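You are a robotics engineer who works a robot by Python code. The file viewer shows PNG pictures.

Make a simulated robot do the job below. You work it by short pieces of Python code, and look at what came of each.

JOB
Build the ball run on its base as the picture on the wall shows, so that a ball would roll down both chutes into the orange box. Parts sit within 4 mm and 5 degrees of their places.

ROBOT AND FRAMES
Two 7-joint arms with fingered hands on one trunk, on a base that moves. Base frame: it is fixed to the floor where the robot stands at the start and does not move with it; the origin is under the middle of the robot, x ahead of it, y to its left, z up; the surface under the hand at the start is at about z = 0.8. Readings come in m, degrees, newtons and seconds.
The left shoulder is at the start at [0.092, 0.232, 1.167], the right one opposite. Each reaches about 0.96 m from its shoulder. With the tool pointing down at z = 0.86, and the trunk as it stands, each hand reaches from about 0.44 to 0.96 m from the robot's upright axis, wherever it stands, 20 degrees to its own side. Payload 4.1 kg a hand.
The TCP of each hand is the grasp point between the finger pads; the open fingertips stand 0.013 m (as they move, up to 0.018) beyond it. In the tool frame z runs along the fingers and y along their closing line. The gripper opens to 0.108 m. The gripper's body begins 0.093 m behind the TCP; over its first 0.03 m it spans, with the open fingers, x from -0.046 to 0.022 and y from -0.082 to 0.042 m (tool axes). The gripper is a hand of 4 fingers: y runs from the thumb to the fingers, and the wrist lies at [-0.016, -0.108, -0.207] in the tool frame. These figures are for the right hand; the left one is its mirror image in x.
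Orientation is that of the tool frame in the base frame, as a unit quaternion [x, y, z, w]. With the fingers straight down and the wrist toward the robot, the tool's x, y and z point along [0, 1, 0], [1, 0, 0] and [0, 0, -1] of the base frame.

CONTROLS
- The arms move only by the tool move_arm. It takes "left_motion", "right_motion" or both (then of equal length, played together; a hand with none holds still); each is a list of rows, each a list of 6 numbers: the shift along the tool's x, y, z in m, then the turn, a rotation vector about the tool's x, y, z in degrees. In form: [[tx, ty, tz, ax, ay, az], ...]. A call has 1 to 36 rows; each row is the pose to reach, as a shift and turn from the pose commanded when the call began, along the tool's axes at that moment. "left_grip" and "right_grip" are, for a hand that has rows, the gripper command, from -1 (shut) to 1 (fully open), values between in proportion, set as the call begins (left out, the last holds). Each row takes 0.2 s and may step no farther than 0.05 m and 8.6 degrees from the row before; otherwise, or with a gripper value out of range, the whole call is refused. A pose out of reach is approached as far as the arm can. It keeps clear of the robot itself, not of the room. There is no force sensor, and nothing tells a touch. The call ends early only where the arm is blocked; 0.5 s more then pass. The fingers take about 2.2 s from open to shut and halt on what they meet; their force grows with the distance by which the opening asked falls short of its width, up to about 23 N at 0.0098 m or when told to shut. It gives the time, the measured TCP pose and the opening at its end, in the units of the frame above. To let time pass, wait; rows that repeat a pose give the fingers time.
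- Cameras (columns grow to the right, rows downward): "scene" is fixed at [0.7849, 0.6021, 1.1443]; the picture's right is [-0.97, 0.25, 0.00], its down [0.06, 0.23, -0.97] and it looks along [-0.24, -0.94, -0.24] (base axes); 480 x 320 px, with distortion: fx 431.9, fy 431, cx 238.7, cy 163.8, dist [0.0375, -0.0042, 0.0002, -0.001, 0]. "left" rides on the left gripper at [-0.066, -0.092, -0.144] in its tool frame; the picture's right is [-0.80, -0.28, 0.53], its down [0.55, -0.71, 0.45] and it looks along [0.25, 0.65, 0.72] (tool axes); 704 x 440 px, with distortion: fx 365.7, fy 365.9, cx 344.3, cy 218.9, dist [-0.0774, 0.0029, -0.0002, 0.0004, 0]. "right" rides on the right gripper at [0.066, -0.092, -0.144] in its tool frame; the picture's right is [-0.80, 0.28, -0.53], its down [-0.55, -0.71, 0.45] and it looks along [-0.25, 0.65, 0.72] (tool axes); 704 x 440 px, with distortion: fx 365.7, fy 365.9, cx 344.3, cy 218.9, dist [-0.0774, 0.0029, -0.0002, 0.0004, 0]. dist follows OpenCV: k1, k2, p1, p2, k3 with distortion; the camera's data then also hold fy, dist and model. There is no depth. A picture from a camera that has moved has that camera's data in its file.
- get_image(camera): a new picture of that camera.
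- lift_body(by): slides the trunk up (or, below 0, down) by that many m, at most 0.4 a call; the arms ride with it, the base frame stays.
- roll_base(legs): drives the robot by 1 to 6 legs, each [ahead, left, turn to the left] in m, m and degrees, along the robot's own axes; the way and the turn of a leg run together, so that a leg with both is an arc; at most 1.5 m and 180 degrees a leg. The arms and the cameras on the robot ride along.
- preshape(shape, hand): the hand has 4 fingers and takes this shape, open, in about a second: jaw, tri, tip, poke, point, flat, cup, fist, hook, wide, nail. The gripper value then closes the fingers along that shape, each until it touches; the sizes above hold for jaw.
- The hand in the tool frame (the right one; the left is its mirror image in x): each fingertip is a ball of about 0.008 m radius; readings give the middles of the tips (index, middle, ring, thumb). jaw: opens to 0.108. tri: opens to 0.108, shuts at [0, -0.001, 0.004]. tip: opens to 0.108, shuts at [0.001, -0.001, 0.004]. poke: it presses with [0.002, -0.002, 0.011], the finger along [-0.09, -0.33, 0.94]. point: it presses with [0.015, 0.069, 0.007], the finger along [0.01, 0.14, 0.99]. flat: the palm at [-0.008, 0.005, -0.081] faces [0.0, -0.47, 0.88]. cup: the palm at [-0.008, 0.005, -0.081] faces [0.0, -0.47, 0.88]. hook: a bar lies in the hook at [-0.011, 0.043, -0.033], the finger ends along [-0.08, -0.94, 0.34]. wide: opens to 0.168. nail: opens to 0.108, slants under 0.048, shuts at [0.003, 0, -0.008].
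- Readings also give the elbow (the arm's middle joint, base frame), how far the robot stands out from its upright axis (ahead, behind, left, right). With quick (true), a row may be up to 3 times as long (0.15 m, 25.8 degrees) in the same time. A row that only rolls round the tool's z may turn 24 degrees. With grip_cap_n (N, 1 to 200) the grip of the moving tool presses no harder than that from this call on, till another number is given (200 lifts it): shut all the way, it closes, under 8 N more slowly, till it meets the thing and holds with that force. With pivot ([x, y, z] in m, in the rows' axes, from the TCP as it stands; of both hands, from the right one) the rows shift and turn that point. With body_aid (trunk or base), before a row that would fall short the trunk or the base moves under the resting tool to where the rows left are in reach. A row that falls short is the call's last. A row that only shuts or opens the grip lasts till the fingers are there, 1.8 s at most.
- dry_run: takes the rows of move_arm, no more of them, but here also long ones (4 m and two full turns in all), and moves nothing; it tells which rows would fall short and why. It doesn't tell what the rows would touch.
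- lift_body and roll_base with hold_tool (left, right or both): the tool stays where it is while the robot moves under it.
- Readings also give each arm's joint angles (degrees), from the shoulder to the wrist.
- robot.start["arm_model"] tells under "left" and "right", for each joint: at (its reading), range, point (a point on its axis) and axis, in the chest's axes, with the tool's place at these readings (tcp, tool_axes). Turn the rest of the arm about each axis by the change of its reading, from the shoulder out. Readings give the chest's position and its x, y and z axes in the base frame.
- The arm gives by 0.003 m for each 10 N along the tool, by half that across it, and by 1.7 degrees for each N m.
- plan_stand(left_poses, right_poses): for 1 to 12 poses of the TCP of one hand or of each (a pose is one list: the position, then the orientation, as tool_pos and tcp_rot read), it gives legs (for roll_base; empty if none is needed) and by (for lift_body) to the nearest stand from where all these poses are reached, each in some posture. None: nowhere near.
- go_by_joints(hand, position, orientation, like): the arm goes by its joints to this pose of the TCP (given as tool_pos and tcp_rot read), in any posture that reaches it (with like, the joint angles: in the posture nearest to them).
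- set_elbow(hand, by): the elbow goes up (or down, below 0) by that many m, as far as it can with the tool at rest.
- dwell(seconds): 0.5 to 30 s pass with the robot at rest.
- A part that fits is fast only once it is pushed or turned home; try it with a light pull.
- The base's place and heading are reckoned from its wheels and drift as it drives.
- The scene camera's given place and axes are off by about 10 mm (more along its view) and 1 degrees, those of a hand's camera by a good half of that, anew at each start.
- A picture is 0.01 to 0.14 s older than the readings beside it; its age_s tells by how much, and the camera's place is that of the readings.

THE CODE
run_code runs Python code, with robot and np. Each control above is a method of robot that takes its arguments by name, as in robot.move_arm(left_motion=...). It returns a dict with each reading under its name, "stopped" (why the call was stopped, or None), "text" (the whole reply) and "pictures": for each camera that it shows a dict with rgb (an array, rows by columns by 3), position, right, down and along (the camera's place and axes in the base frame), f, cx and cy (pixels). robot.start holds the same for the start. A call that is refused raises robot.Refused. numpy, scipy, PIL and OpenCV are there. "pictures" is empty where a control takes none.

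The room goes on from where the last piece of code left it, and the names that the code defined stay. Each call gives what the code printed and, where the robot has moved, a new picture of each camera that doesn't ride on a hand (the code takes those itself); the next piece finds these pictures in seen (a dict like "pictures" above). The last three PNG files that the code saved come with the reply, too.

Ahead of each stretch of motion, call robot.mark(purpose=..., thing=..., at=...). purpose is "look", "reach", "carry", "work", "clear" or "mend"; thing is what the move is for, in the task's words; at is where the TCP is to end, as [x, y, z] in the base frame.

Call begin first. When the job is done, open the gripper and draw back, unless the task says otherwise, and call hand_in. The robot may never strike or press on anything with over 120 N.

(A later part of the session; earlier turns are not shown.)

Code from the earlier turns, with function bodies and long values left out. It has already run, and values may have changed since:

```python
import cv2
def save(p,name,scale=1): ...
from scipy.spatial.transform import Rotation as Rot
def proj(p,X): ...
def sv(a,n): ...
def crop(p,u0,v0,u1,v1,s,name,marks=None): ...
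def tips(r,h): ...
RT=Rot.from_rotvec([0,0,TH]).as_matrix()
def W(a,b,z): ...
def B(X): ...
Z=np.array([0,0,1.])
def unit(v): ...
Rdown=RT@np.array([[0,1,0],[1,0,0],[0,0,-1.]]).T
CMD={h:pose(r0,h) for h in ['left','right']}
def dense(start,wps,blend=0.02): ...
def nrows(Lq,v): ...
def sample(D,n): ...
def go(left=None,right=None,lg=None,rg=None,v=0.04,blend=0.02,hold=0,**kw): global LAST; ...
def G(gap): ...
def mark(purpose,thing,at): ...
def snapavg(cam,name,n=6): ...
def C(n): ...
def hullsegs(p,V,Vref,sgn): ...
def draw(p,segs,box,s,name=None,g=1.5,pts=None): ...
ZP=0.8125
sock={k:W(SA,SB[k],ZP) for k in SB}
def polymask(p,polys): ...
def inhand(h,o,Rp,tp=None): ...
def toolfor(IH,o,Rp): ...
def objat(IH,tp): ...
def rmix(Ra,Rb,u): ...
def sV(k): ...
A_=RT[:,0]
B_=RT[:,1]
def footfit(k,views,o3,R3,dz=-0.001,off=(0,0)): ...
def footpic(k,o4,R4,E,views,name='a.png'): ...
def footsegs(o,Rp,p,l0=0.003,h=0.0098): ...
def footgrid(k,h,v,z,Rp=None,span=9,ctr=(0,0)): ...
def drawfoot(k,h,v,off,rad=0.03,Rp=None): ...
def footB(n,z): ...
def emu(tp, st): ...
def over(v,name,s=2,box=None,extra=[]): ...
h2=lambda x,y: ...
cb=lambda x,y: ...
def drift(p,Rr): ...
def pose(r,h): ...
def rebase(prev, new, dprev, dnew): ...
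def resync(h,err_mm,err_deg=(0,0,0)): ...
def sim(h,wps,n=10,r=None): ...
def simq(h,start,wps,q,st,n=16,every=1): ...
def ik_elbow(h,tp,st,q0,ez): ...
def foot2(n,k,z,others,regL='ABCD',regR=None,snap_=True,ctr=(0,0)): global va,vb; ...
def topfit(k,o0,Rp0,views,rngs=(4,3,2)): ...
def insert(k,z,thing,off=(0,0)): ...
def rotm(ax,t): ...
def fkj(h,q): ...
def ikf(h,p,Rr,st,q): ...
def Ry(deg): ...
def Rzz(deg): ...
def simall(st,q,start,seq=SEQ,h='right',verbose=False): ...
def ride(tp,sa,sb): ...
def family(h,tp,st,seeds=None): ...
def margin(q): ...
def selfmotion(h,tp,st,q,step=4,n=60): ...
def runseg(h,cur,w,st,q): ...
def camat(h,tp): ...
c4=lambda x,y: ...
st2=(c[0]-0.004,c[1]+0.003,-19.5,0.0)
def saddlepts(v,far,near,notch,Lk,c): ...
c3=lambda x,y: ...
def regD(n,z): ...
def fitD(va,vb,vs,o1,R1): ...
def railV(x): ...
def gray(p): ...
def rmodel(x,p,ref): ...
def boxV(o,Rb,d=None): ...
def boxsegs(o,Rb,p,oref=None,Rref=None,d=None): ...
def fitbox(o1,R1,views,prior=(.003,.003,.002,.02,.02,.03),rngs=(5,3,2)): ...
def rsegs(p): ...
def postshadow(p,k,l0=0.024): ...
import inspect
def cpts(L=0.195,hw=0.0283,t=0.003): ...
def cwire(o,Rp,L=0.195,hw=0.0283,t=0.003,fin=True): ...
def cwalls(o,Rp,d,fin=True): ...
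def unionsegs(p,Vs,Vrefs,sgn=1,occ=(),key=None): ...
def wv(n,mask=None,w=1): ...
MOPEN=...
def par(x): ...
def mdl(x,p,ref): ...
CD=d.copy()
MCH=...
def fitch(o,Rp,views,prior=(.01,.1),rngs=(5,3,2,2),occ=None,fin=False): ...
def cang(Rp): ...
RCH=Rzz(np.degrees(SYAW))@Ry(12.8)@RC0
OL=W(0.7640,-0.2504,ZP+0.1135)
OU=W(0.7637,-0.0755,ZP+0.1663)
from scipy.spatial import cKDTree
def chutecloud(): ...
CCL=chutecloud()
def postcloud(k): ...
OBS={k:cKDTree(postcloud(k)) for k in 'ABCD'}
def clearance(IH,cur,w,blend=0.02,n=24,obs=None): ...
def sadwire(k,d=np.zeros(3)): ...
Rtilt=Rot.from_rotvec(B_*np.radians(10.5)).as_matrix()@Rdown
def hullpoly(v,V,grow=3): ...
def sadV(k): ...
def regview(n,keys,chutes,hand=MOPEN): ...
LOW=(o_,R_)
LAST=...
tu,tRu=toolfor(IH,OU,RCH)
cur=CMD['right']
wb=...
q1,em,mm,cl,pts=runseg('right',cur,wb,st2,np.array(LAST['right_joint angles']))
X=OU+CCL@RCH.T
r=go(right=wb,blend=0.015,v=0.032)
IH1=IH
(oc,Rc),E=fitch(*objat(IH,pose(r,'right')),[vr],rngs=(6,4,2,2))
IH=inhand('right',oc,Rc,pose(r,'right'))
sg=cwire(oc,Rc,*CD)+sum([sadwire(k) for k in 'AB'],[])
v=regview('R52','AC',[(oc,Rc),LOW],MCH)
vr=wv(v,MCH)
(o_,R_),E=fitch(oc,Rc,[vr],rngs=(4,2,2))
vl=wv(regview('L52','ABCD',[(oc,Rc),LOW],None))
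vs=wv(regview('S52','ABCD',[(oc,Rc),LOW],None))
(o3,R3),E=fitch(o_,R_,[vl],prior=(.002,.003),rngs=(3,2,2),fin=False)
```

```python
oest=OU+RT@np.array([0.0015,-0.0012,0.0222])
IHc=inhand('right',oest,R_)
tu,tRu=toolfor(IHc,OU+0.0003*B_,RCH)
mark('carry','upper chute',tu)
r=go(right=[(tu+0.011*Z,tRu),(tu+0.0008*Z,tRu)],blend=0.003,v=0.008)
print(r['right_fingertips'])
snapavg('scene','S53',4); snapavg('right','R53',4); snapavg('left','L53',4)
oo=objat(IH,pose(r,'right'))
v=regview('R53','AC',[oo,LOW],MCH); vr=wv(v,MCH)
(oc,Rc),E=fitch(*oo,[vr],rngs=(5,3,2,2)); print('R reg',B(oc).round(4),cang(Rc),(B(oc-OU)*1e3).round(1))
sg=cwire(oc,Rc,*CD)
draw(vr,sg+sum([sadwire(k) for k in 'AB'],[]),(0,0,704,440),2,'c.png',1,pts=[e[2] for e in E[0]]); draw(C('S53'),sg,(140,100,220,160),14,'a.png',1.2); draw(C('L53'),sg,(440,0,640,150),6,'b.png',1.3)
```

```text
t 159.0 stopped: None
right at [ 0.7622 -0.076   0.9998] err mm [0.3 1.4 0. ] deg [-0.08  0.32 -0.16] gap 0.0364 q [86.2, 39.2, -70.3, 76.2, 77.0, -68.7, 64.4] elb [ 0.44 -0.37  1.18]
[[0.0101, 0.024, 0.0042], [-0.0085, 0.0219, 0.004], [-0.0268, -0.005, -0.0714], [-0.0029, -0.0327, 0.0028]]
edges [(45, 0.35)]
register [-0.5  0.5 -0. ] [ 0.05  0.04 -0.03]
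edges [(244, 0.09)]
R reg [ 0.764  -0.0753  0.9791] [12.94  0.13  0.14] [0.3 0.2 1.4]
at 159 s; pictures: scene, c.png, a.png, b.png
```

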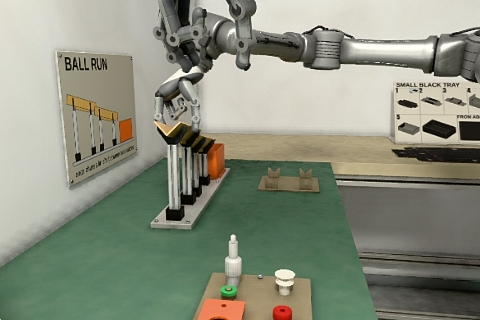

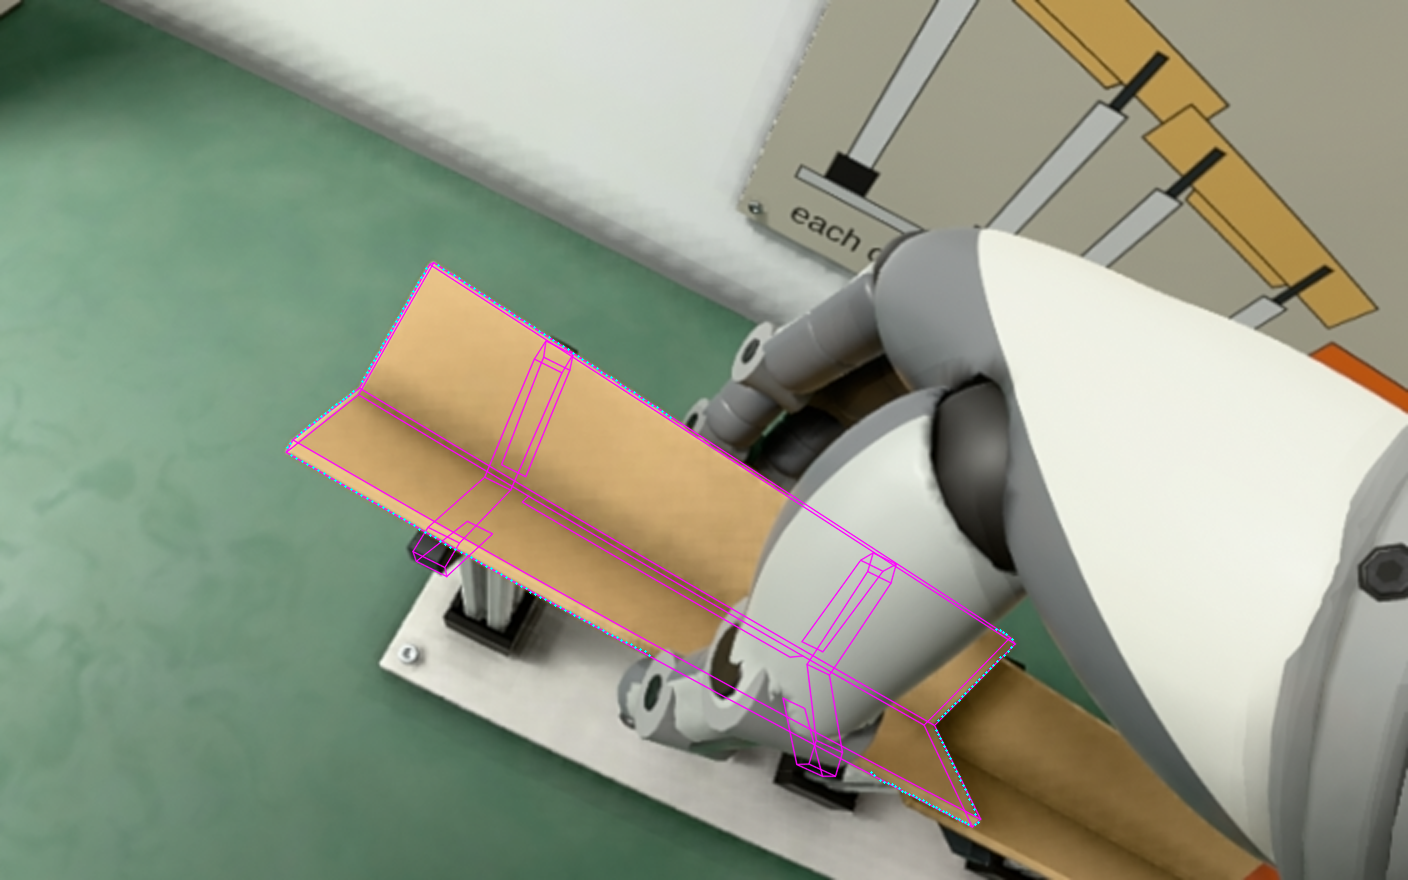

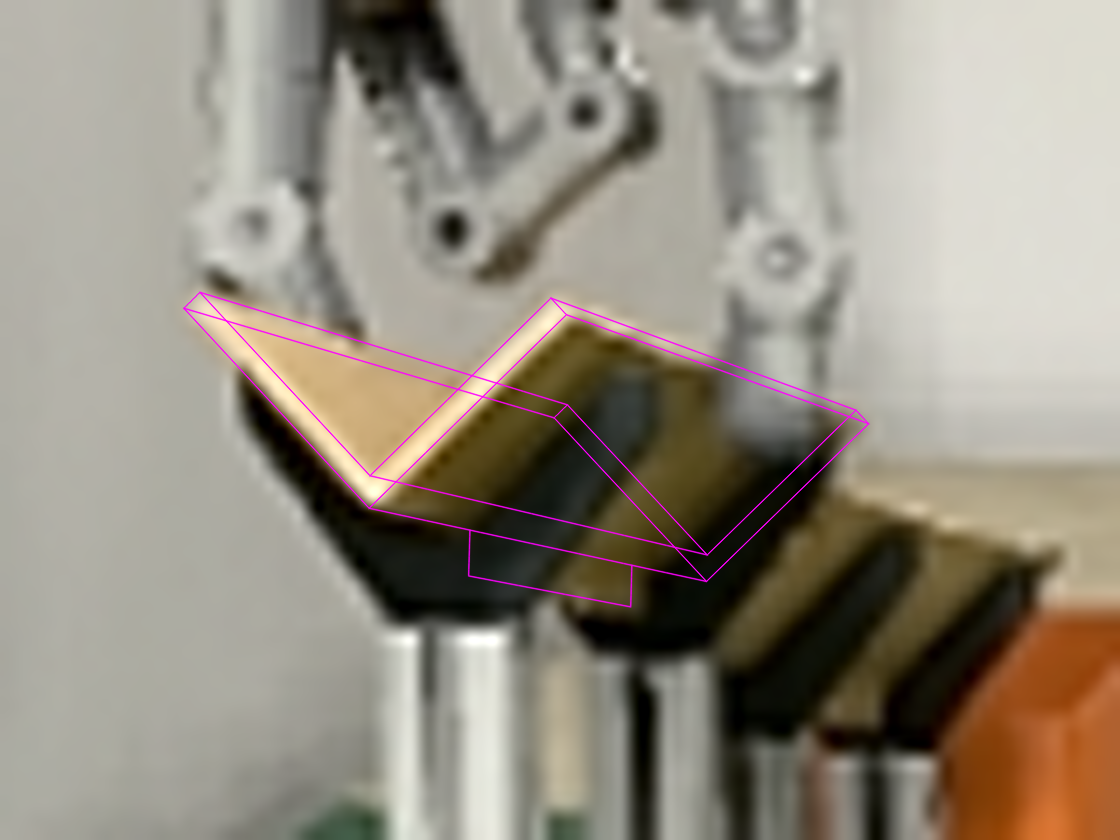

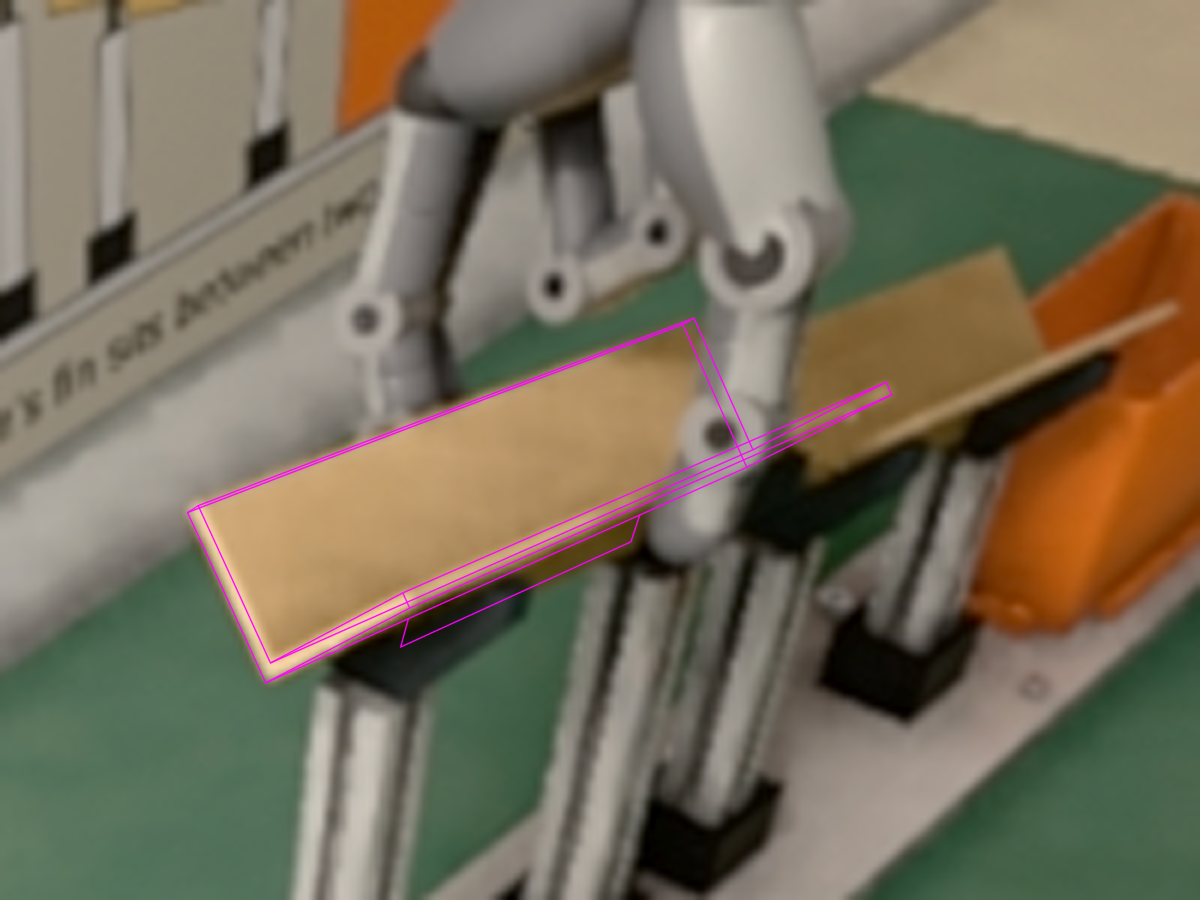

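```python
p0,Ra=CMD['right']
up=unit(Z-Ra[:,2])
mark('carry','upper chute',p0-0.0018*Z)
go(right=[(p0-0.0018*Z,Ra)],v=0.008)
p0,Ra=CMD['right']
mark('clear','upper chute',p0+0.068*up)
go(right=[(p0-0.0003*Z,Ra)],rg=G(0.086),hold=4)
print(LAST['right_fingertips'])
snapavg('scene','S54',4); snapavg('right','R54',4); snapavg('left','L54',4)
v=regview('R54','AC',[(oc,Rc),LOW],MOPEN); vr=wv(v,MOPEN)
(oc,Rc),E=fitch(oc-0.002*Z,Rc,[vr],rngs=(5,3,2,2)); print('R reg',B(oc).round(4),cang(Rc),(B(oc-OU)*1e3).round(1))
print('tips in chute',((tips(LAST,'right')-oc)@Rc*1e3).round(1))
UPP=(oc,Rc); sg=cwire(oc,Rc,*CD)
draw(vr,sg+sum([sadwire(k) for k in 'AB'],[]),(0,0,704,440),2,'c.png',1,pts=[e[2] for e in E[0]]); draw(C('S54'),sg,(140,100,220,160),14,'a.png',1.2); draw(C('L54'),sg,(440,0,640,150),6,'b.png',1.3)
```

```text
t 159.7 stopped: None
right at [ 0.7609 -0.0758  0.9976] err mm [-1.1  1.6 -0.4] deg [-0.14  0.23 -0.17] gap 0.0367 q [86.0, 39.2, -70.3, 76.4, 76.8, -68.6, 64.6] elb [ 0.44 -0.38  1.18]
t 162.0 stopped: None
right at [ 0.7622 -0.076   0.9974] err mm [ 0.2  1.4 -0.3] deg [-0.14  0.23 -0.17] gap 0.0902 q [86.0, 39.2, -70.3, 76.3, 76.8, -68.5, 64.5] elb [ 0.44 -0.38  1.18]
[[0.0087, 0.0504, 0.0054], [-0.0101, 0.0495, 0.0055], [-0.0269, -0.0078, -0.0604], [-0.0064, -0.0506, 0.0031]]
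edges [(46, 0.31)]
register [-0.4  0.7  0.1] [ 0.06  0.03 -0.02]
edges [(233, 0.1)]
R reg [ 0.7639 -0.0752  0.9766] [12.62 -0.23 -0.1 ] [ 0.2  0.3 -1.1]
tips in chute [[ 46.6  11.8   4.9]
 [ 45.3  -7.    4.5]
 [  2.7 -25.   80.4]
 [-52.   -1.8  27.9]]
at 162 s; pictures: scene, c.png, a.png, b.png
```

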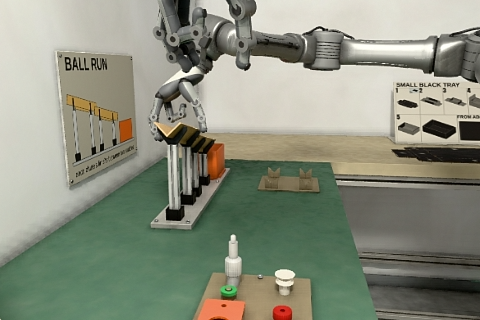

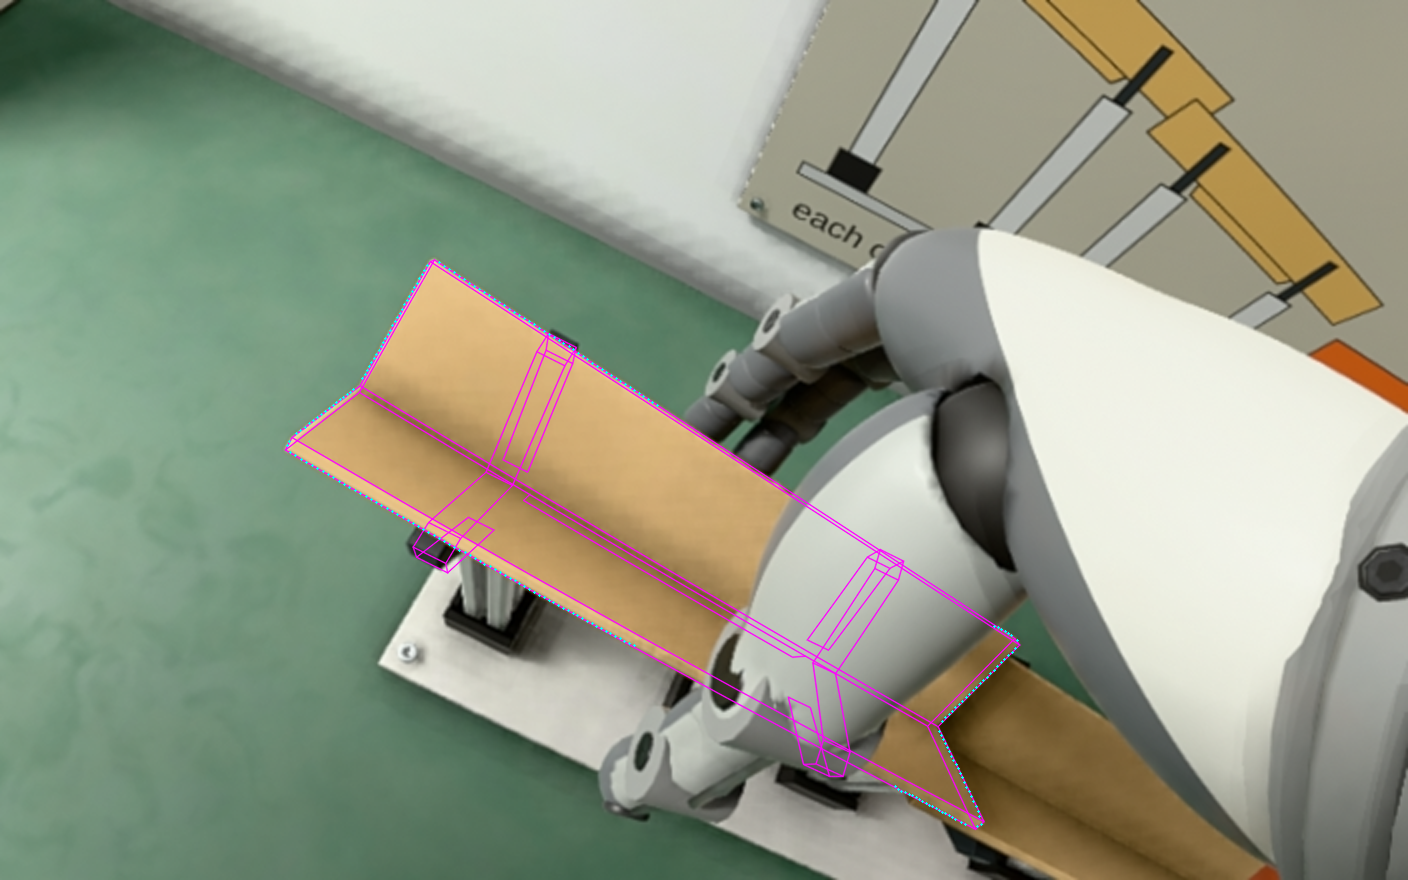

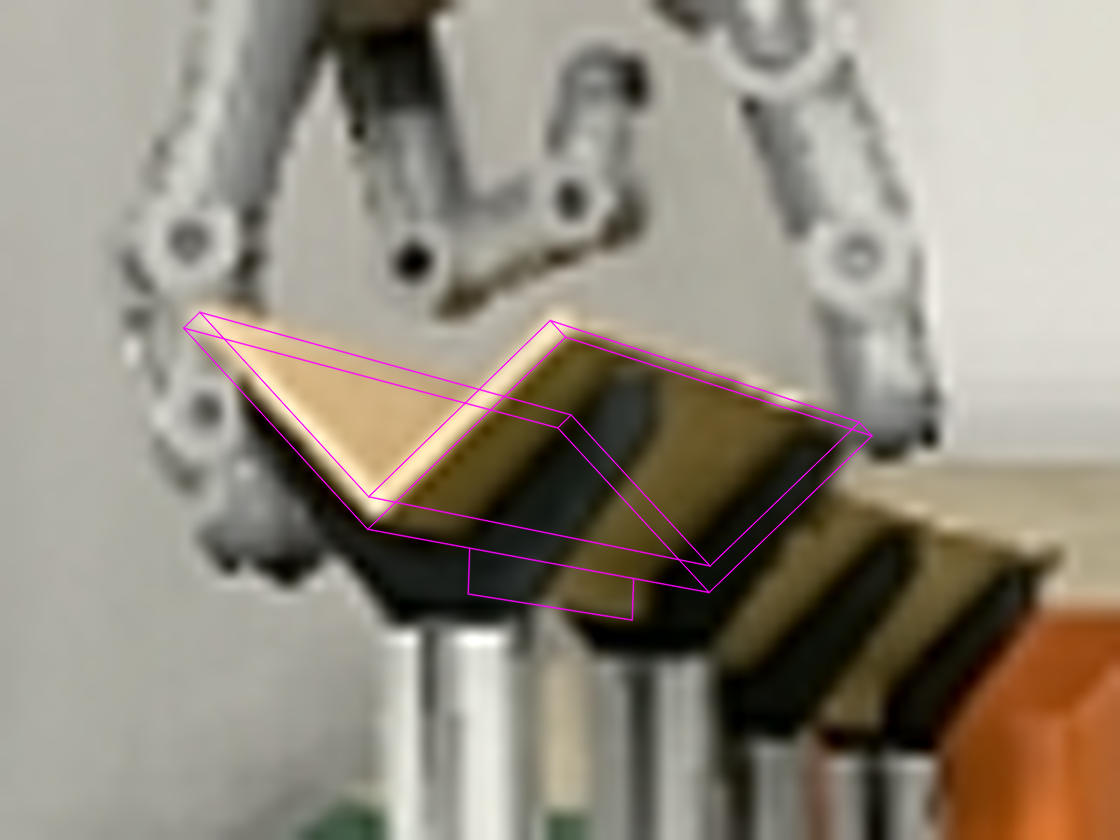

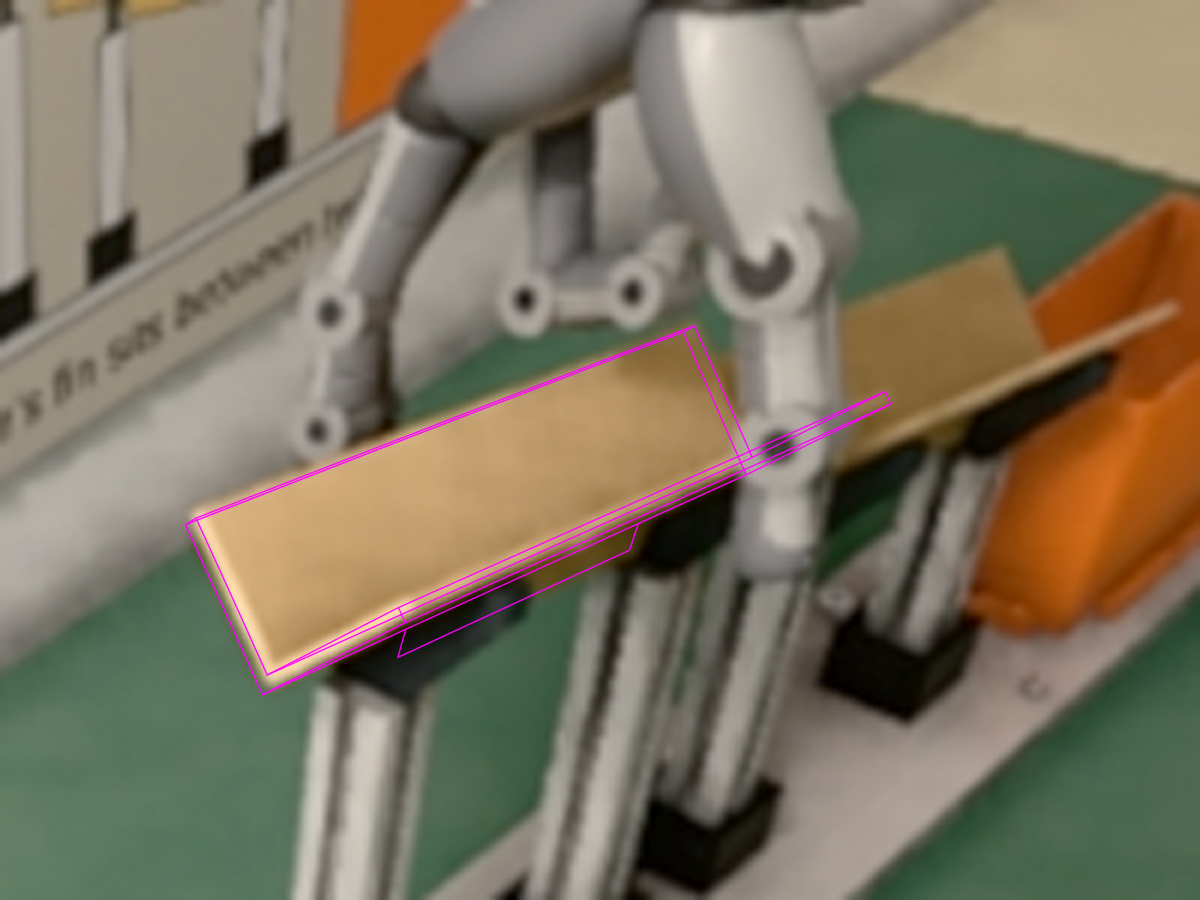

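```python
v0=C('R54'); tp0,tR0=pose(LAST,'right')
def viewat(p,R):
    q=dict(v0); M=R@tR0.T; q['position']=p+M@(v0['position']-tp0)
    for k in('right','down','along'): q[k]=M@v0[k]
    return q
keyp=[UPP[0]+UPP[1]@np.array([0,.098,.03]),sock['A'],UPP[0],LOW[0],LOW[0]+LOW[1]@np.array([0,-.098,0]),W(.764,-.487,.896),W(.735,-.487,.812)]
msk=polymask(v0,MOPEN); q=np.array(LAST['right_joint angles']); p0,Ra=CMD['right']
for a,b,z,rz,rb in [(0.56,-0.40,1.05,0,0),(0.55,-0.42,1.04,15,0),(0.56,-0.42,1.05,20,-5),(0.57,-0.40,1.06,25,0),(0.58,-0.45,1.06,20,0)]:
    R=Rzz(rz)@Rot.from_rotvec(B_*np.radians(rb)).as_matrix()@Rdown
    uv=proj(viewat(W(a,b,z),R),keyp)
    w=[(p0+0.075*up,Ra),(p0+0.085*up-0.08*A_-0.03*B_,rmix(Ra,R,.2)),(W(a,b,z),R)]
    q1,em,mm,cl,pts=runseg('right',CMD['right'],w,st2,q)
    print((a,b,z,rz,rb),uv.round().astype(int).tolist(),[int(msk[int(np.clip(u[1],0,439)),int(np.clip(u[0],0,703))]) for u in uv],q1.round(),round(mm))
```

```text
(0.56, -0.4, 1.05, 0, 0) [[-10000, -10000], [36, 37], [80, -71], [224, 85], [291, 151], [384, 223], [342, 265]] [0, 0, 0, 0, 0, 1, 0] [ 73.  96. -67. 130.  70. -64.  63.] 14
(0.55, -0.42, 1.04, 15, 0) [[142, -172], [130, 21], [186, -70], [280, 82], [329, 155], [408, 243], [358, 280]] [0, 0, 0, 0, 0, 1, 0] [ 68. 101. -64. 128.  80. -52.  41.] 16
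(0.56, -0.42, 1.05, 20, -5) [[165, -120], [140, 55], [198, -27], [278, 116], [322, 187], [397, 277], [347, 315]] [0, 0, 0, 0, 0, 1, 1] [ 66. 103. -63. 127.  81. -45.  34.] 17
(0.57, -0.4, 1.06, 25, 0) [[210, -114], [181, 55], [239, -19], [308, 128], [346, 202], [415, 299], [361, 329]] [0, 0, 0, 0, 1, 1, 1] [ 70.  97. -61. 122.  89. -54.  26.] 22
(0.58, -0.45, 1.06, 20, 0) [[139, -157], [127, 26], [175, -60], [257, 90], [303, 164], [378, 258], [329, 293]] [0, 0, 0, 0, 0, 0, 0] [ 69.  99. -62. 117.  91. -53.  24.] 26
at 162 s; pictures: none, as the robot has not moved
```

```python
for a,b,z,rz,rb in [(0.58,-0.36,1.08,10,-15),(0.58,-0.40,1.08,15,-15),(0.58,-0.42,1.10,15,-15),(0.60,-0.40,1.12,15,-12),(0.58,-0.44,1.08,20,-15)]:
    R=Rzz(rz)@Rot.from_rotvec(B_*np.radians(rb)).as_matrix()@Rdown
    uv=proj(viewat(W(a,b,z),R),keyp)
    w=[(p0+0.075*up,Ra),(p0+0.085*up-0.08*A_-0.03*B_,rmix(Ra,R,.2)),(W(a,b,z),R)]
    q1,em,mm,cl,pts=runseg('right',CMD['right'],w,st2,q)
    print((a,b,z,rz,rb),uv.round().astype(int).tolist(),[int(msk[int(np.clip(u[1],0,439)),int(np.clip(u[0],0,703))]) for u in uv],q1.round(),round(mm))
```

```text
(0.58, -0.36, 1.08, 10, -15) [[84, -42], [66, 136], [133, 55], [238, 194], [293, 258], [378, 332], [333, 375]] [0, 0, 0, 0, 0, 1, 1] [ 69.  98. -65. 134.  54. -50.  66.] 10
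(0.58, -0.4, 1.08, 15, -15) [[97, -51], [75, 119], [136, 40], [228, 177], [279, 243], [362, 325], [315, 368]] [0, 0, 0, 0, 0, 1, 1] [ 66. 103. -64. 130.  63. -40.  53.] 14
(0.58, -0.42, 1.1, 15, -15) [[81, -44], [63, 120], [120, 44], [209, 177], [259, 241], [341, 321], [296, 364]] [0, 0, 0, 0, 0, 1, 0] [ 67. 105. -63. 128.  70. -40.  46.] 16
(0.6, -0.4, 1.12, 15, -12) [[77, -31], [67, 132], [119, 59], [211, 195], [261, 259], [342, 339], [298, 378]] [0, 0, 0, 0, 0, 1, 1] [ 73.  99. -61. 124.  76. -49.  43.] 20
(0.58, -0.44, 1.08, 20, -15) [[114, -57], [87, 104], [145, 27], [222, 159], [267, 227], [346, 314], [298, 357]] [0, 0, 0, 0, 0, 1, 1] [ 64. 106. -63. 125.  78. -33.  34.] 19
at 162 s; pictures: none, as the robot has not moved
```

```python
R=Rzz(15)@Rot.from_rotvec(B_*np.radians(-15)).as_matrix()@Rdown; pe_=W(0.58,-0.42,1.10)
w=[(p0+0.08*up,Ra),(p0+0.09*up-0.08*A_-0.03*B_,rmix(Ra,R,.2)),(pe_,R)]
T_=cKDTree(UPP[0]+CCL@UPP[1].T); ft=np.array(LAST['right_fingertips'])
print([round((T_.query(p+ft@Rr.T)[0].min()-.008)*1e3) for p,Rr in sample(dense(CMD['right'],w,0.012),40)][:22])
mark('clear','ball run',pe_)
r=go(right=w,blend=0.012,v=0.04)
snapavg('scene','S55',6); snapavg('right','R55',6); snapavg('left','L55',6)
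save(C('R55'),'c.png',2); crop(C('L55'),440,0,680,240,5,'b.png'); crop(C('S55'),40,40,260,240,5,'a.png')
```

```text
[16, 14, 11, 15, 24, 35, 44, 49, 51, 55, 59, 66, 66, 68, 71, 75, 79, 83, 88, 92, 97, 102]
t 166.0 stopped: None
right at [ 0.58   -0.4182  1.0993] err mm [-0.   1.8 -0.7] deg [-0.15  0.13 -0.22] gap 0.0902 q [68.4, 105.0, -63.6, 128.6, 69.6, -40.5, 47.5] elb [ 0.13 -0.65  1.27]
at 166 s; pictures: scene, c.png, b.png, a.png
```

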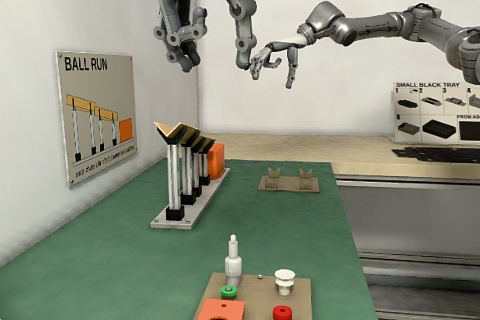

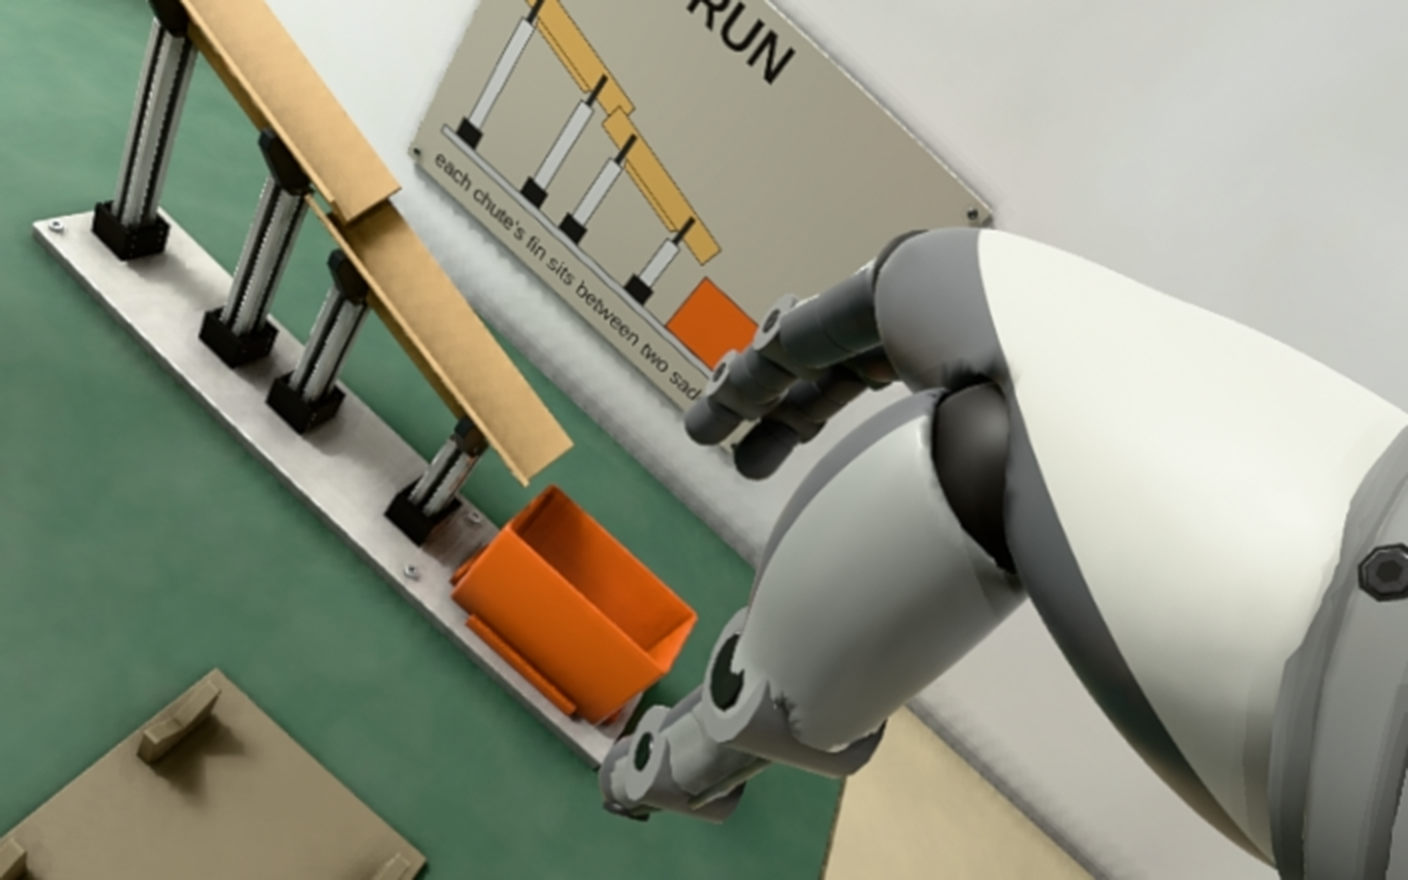

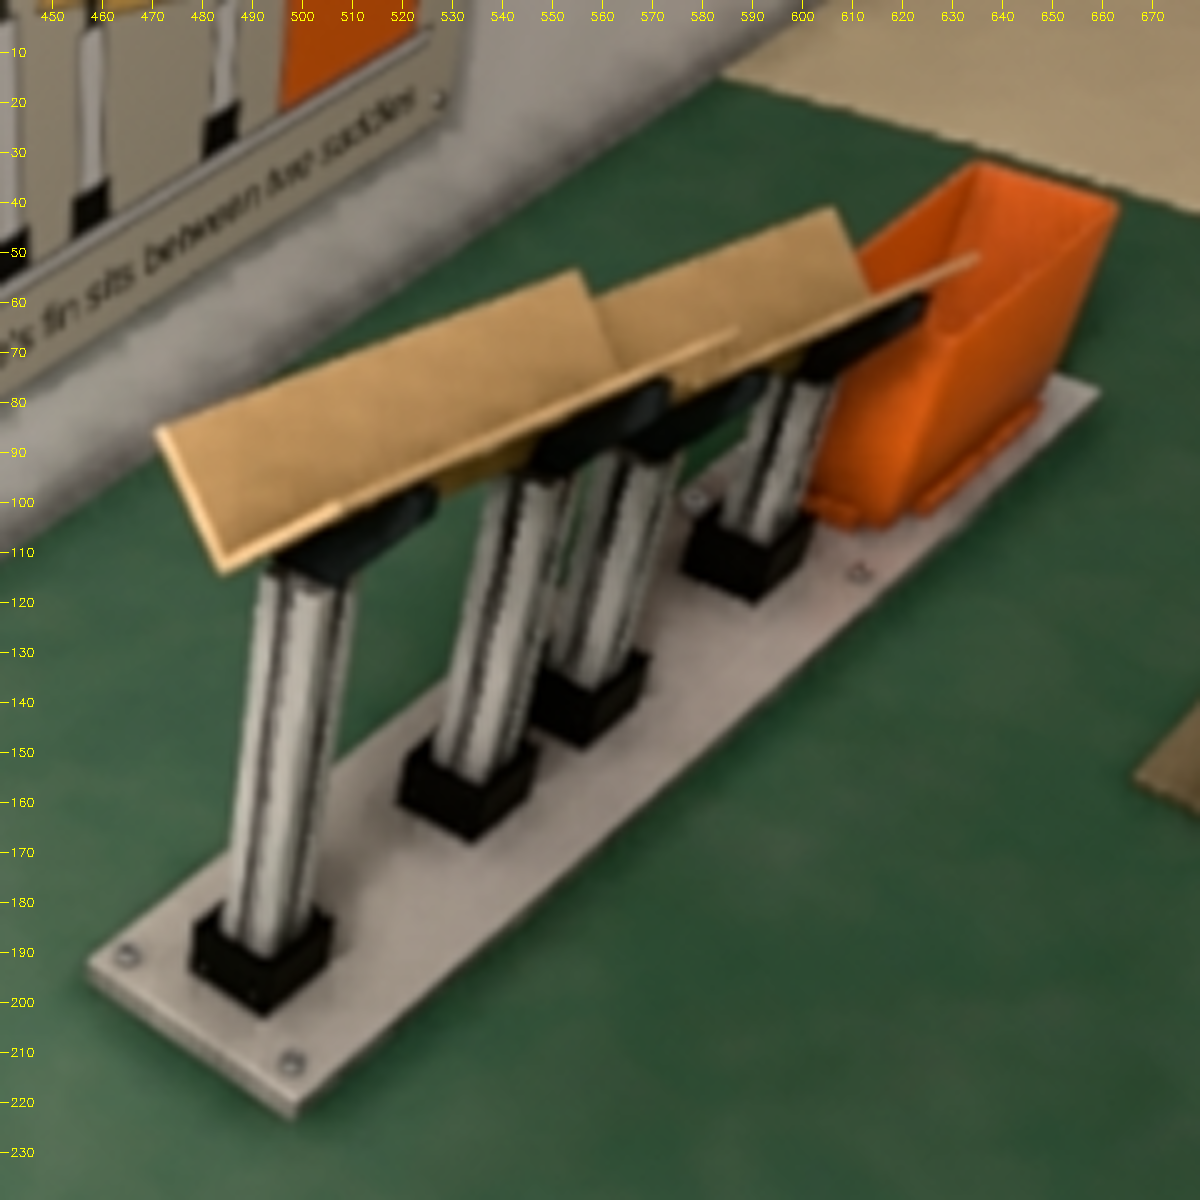

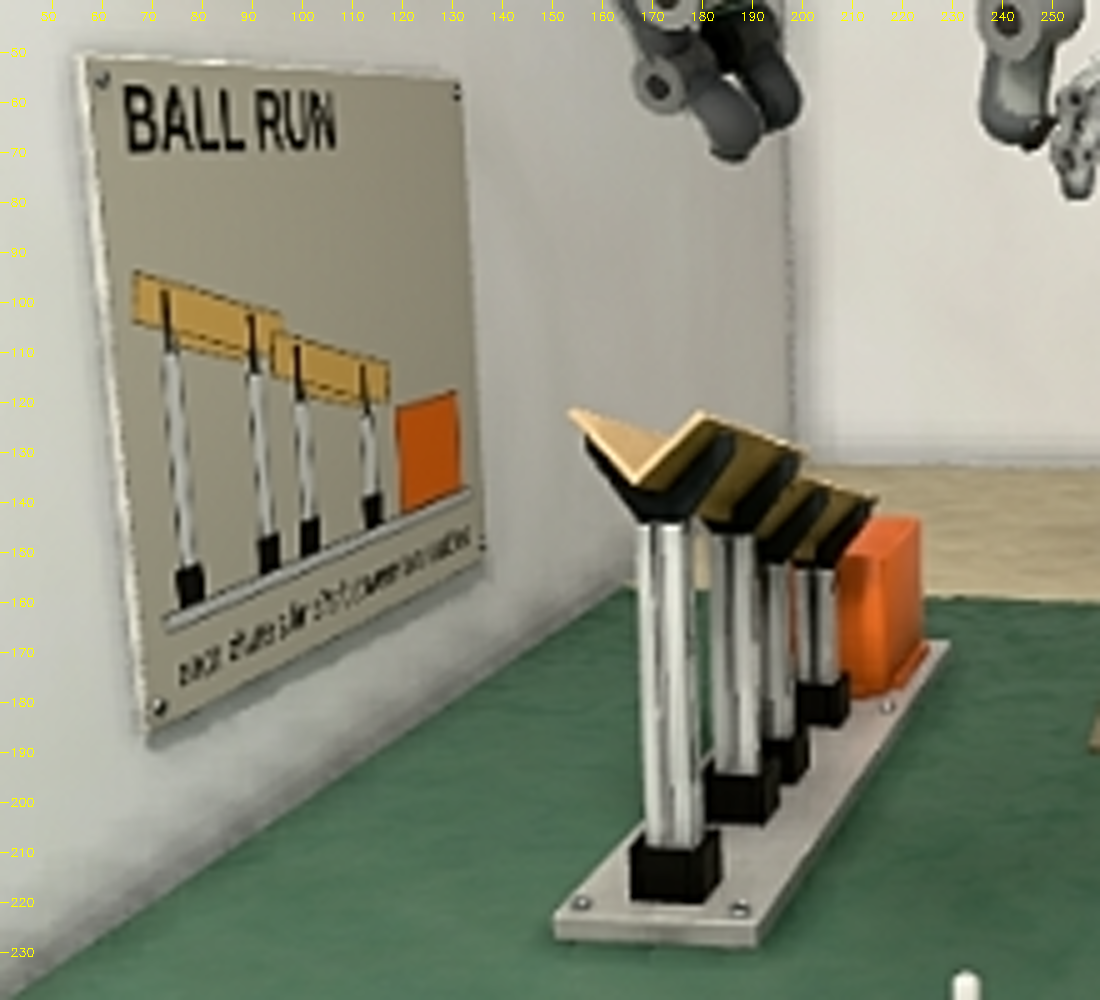

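```python
v=regview('R55','ABCD',[UPP,LOW],MOPEN)
sg=cwire(OU,RCH,*CD)+cwire(OL,RCH,*CD)+sum([sadwire(k) for k in 'ABCD'],[])
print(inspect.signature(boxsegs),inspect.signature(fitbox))
bx=[W(0.7639+i*.029,-0.4221+j*.06475,z) for z in(ZP,ZP+.0845) for i,j in((1,1),(1,-1),(-1,-1),(-1,1))]
sg+=[(bx[k+i],bx[k+(i+1)%4]) for k in(0,4) for i in range(4)]+[(bx[i],bx[i+4]) for i in range(4)]
draw(v,sg,(10,0,370,380),3,'a.png',1.5)
vr=wv(v,MOPEN); vl=wv(regview('L55','ABCD',[UPP,LOW],None))
for nm,P_,O_,oth in(('lower',LOW,OL,UPP),('upper',UPP,OU,LOW)):
    vv=[]
    for q in(vr,vl):
        q=dict(q); m=[hullpoly(q,sadV(k),1) for k in 'ABCD']+([hullpoly(q,np.vstack(cwalls(*oth,CD)),2)])
        q['mask']=polymask(q,m); vv.append(q)
    (o_,R_),E=fitch(*P_,vv,prior=(.004,.01),rngs=(3,2,2)); print(nm,(B(o_-O_)*1e3).round(1),cang(R_))
# creep: same fixed view, seconds apart
def shift(n0,n1,box):
    u0,v0,u1,v1=box; g=lambda n:cv2.normalize(gray({**C(n),'chan':'wood'})[v0:v1,u0:u1].astype(np.float32),None,0,1,cv2.NORM_MINMAX)
    w_=np.eye(2,3,dtype=np.float32); cv2.findTransformECC(g(n0),g(n1),w_,cv2.MOTION_TRANSLATION); return w_[:,2].round(2)
print('lower px',shift('L49','L55',(592,35,612,52)),'upper px',shift('L54','L55',(465,78,495,118)))
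a0=C('S0')['rgb']; a1=C('S55')['rgb']
sv(np.vstack([cv2.resize(a0,None,fx=1.6,fy=1.6),cv2.resize(a1,None,fx=1.6,fy=1.6)]),'b.png')
```

```text
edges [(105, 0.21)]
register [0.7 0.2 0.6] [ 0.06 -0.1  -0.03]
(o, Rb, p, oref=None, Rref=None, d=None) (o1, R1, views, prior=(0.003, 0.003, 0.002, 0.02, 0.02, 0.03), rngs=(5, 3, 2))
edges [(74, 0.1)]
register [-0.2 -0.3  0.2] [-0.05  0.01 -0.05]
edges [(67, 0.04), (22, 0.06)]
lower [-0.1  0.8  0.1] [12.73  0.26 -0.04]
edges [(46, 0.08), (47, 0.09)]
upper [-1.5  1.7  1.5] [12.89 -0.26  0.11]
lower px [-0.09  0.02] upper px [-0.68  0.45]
at 166 s; pictures: a.png, b.png
```

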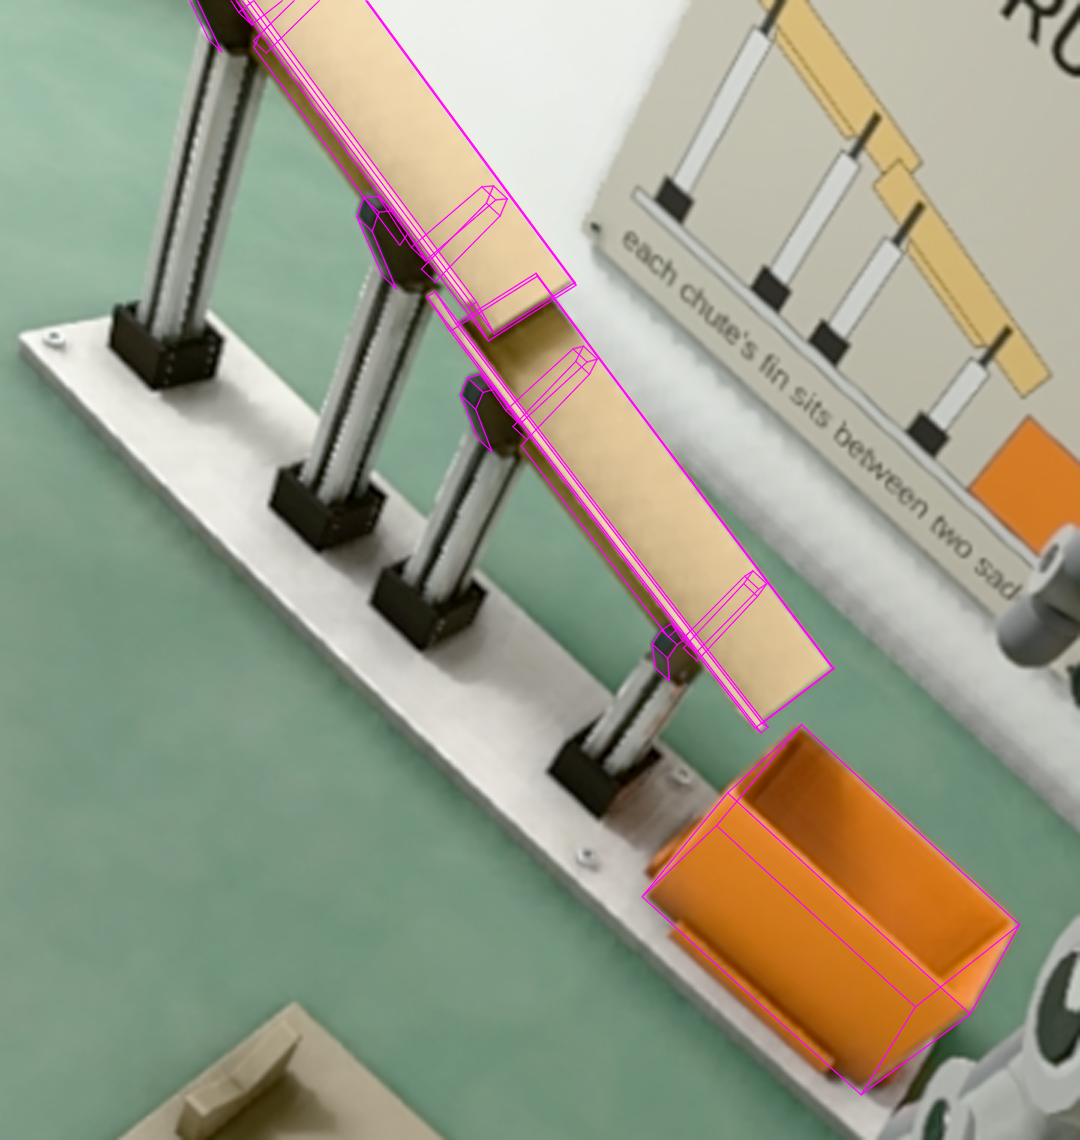

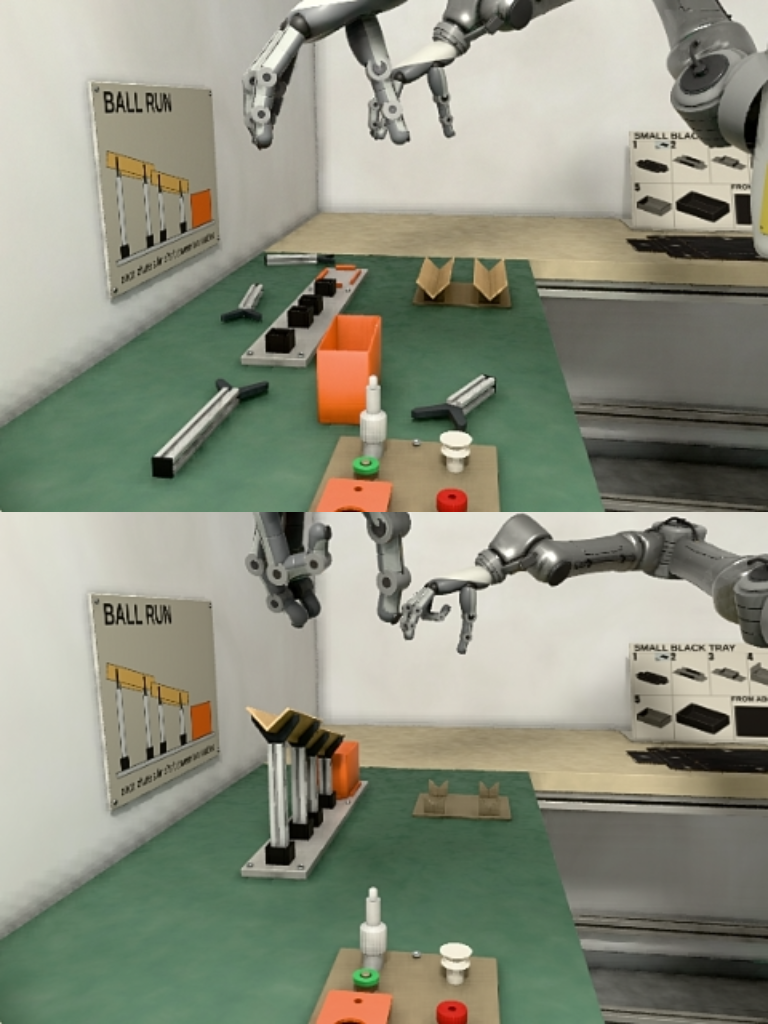

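```python
def shiftg(n0,n1,box):
    u0,v0,u1,v1=box; g=lambda n:gray(C(n))[v0:v1,u0:u1].astype(np.float32)
    w_=np.eye(2,3,dtype=np.float32); cv2.findTransformECC(g(n0),g(n1),w_,cv2.MOTION_TRANSLATION); return w_[:,2].round(2)
print('L socket A',shiftg('L54','L55',(470,175,515,210)),'L box',shiftg('L54','L55',(630,28,668,70)),'L upper end',shiftg('L54','L55',(465,78,495,118)),'post A top',shiftg('L54','L55',(485,105,520,130)))
print('S upper end',shiftg('S54','S55',(160,126,176,142)),'S post A',shiftg('S54','S55',(162,138,184,160)))
print('S53->54',shiftg('S53','S54',(160,126,176,142)), 'S post A 49->55',shiftg('S49','S55',(162,142,184,160)))
a=[draw(C(n),cwire(OU,RCH,*CD),(148,112,208,152),10,None,1.2) for n in('S54','S55')]
b=[draw(regview(n,'ABCD',[UPP,LOW],None),cwire(OU,RCH,*CD),(462,72,537,122),8,None,1.2) for n in('L54','L55')]
sv(np.vstack([np.hstack(a),np.hstack(b)]),'a.png')
```

```text
L socket A [-0.5   0.33] L box [-1.01 -0.76] L upper end [-0.72  0.5 ] post A top [-0.73  0.56]
S upper end [ 0.38 -0.43] S post A [ 0.08 -0.  ]
S53->54 [0.33 0.99] S post A 49->55 [-0.01  0.61]
edges [(77, 0.12)]
register [ 0.  -0.1  0.1] [-0.01 -0.01 -0.02]
edges [(74, 0.1)]
register [-0.2 -0.3  0.2] [-0.05  0.01 -0.05]
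at 166 s; pictures: a.png
```

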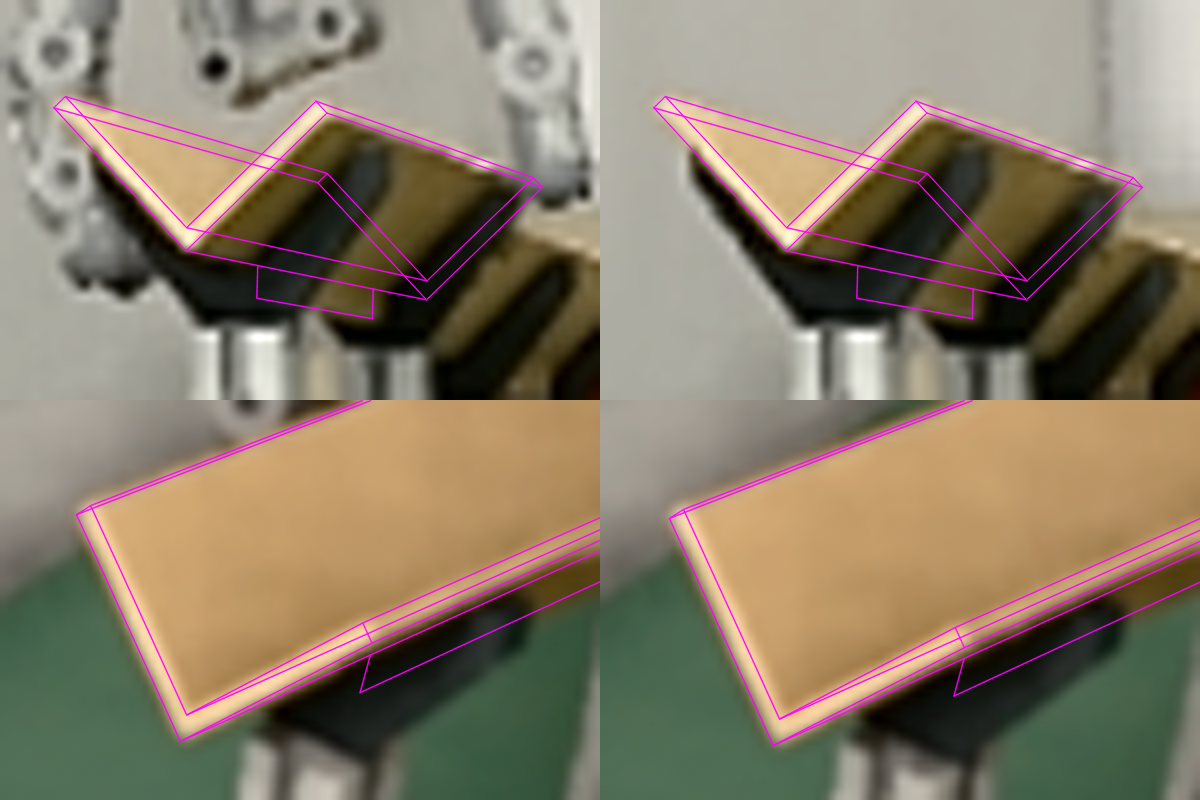

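Request:
hand_in()

```text
Handed in.
```

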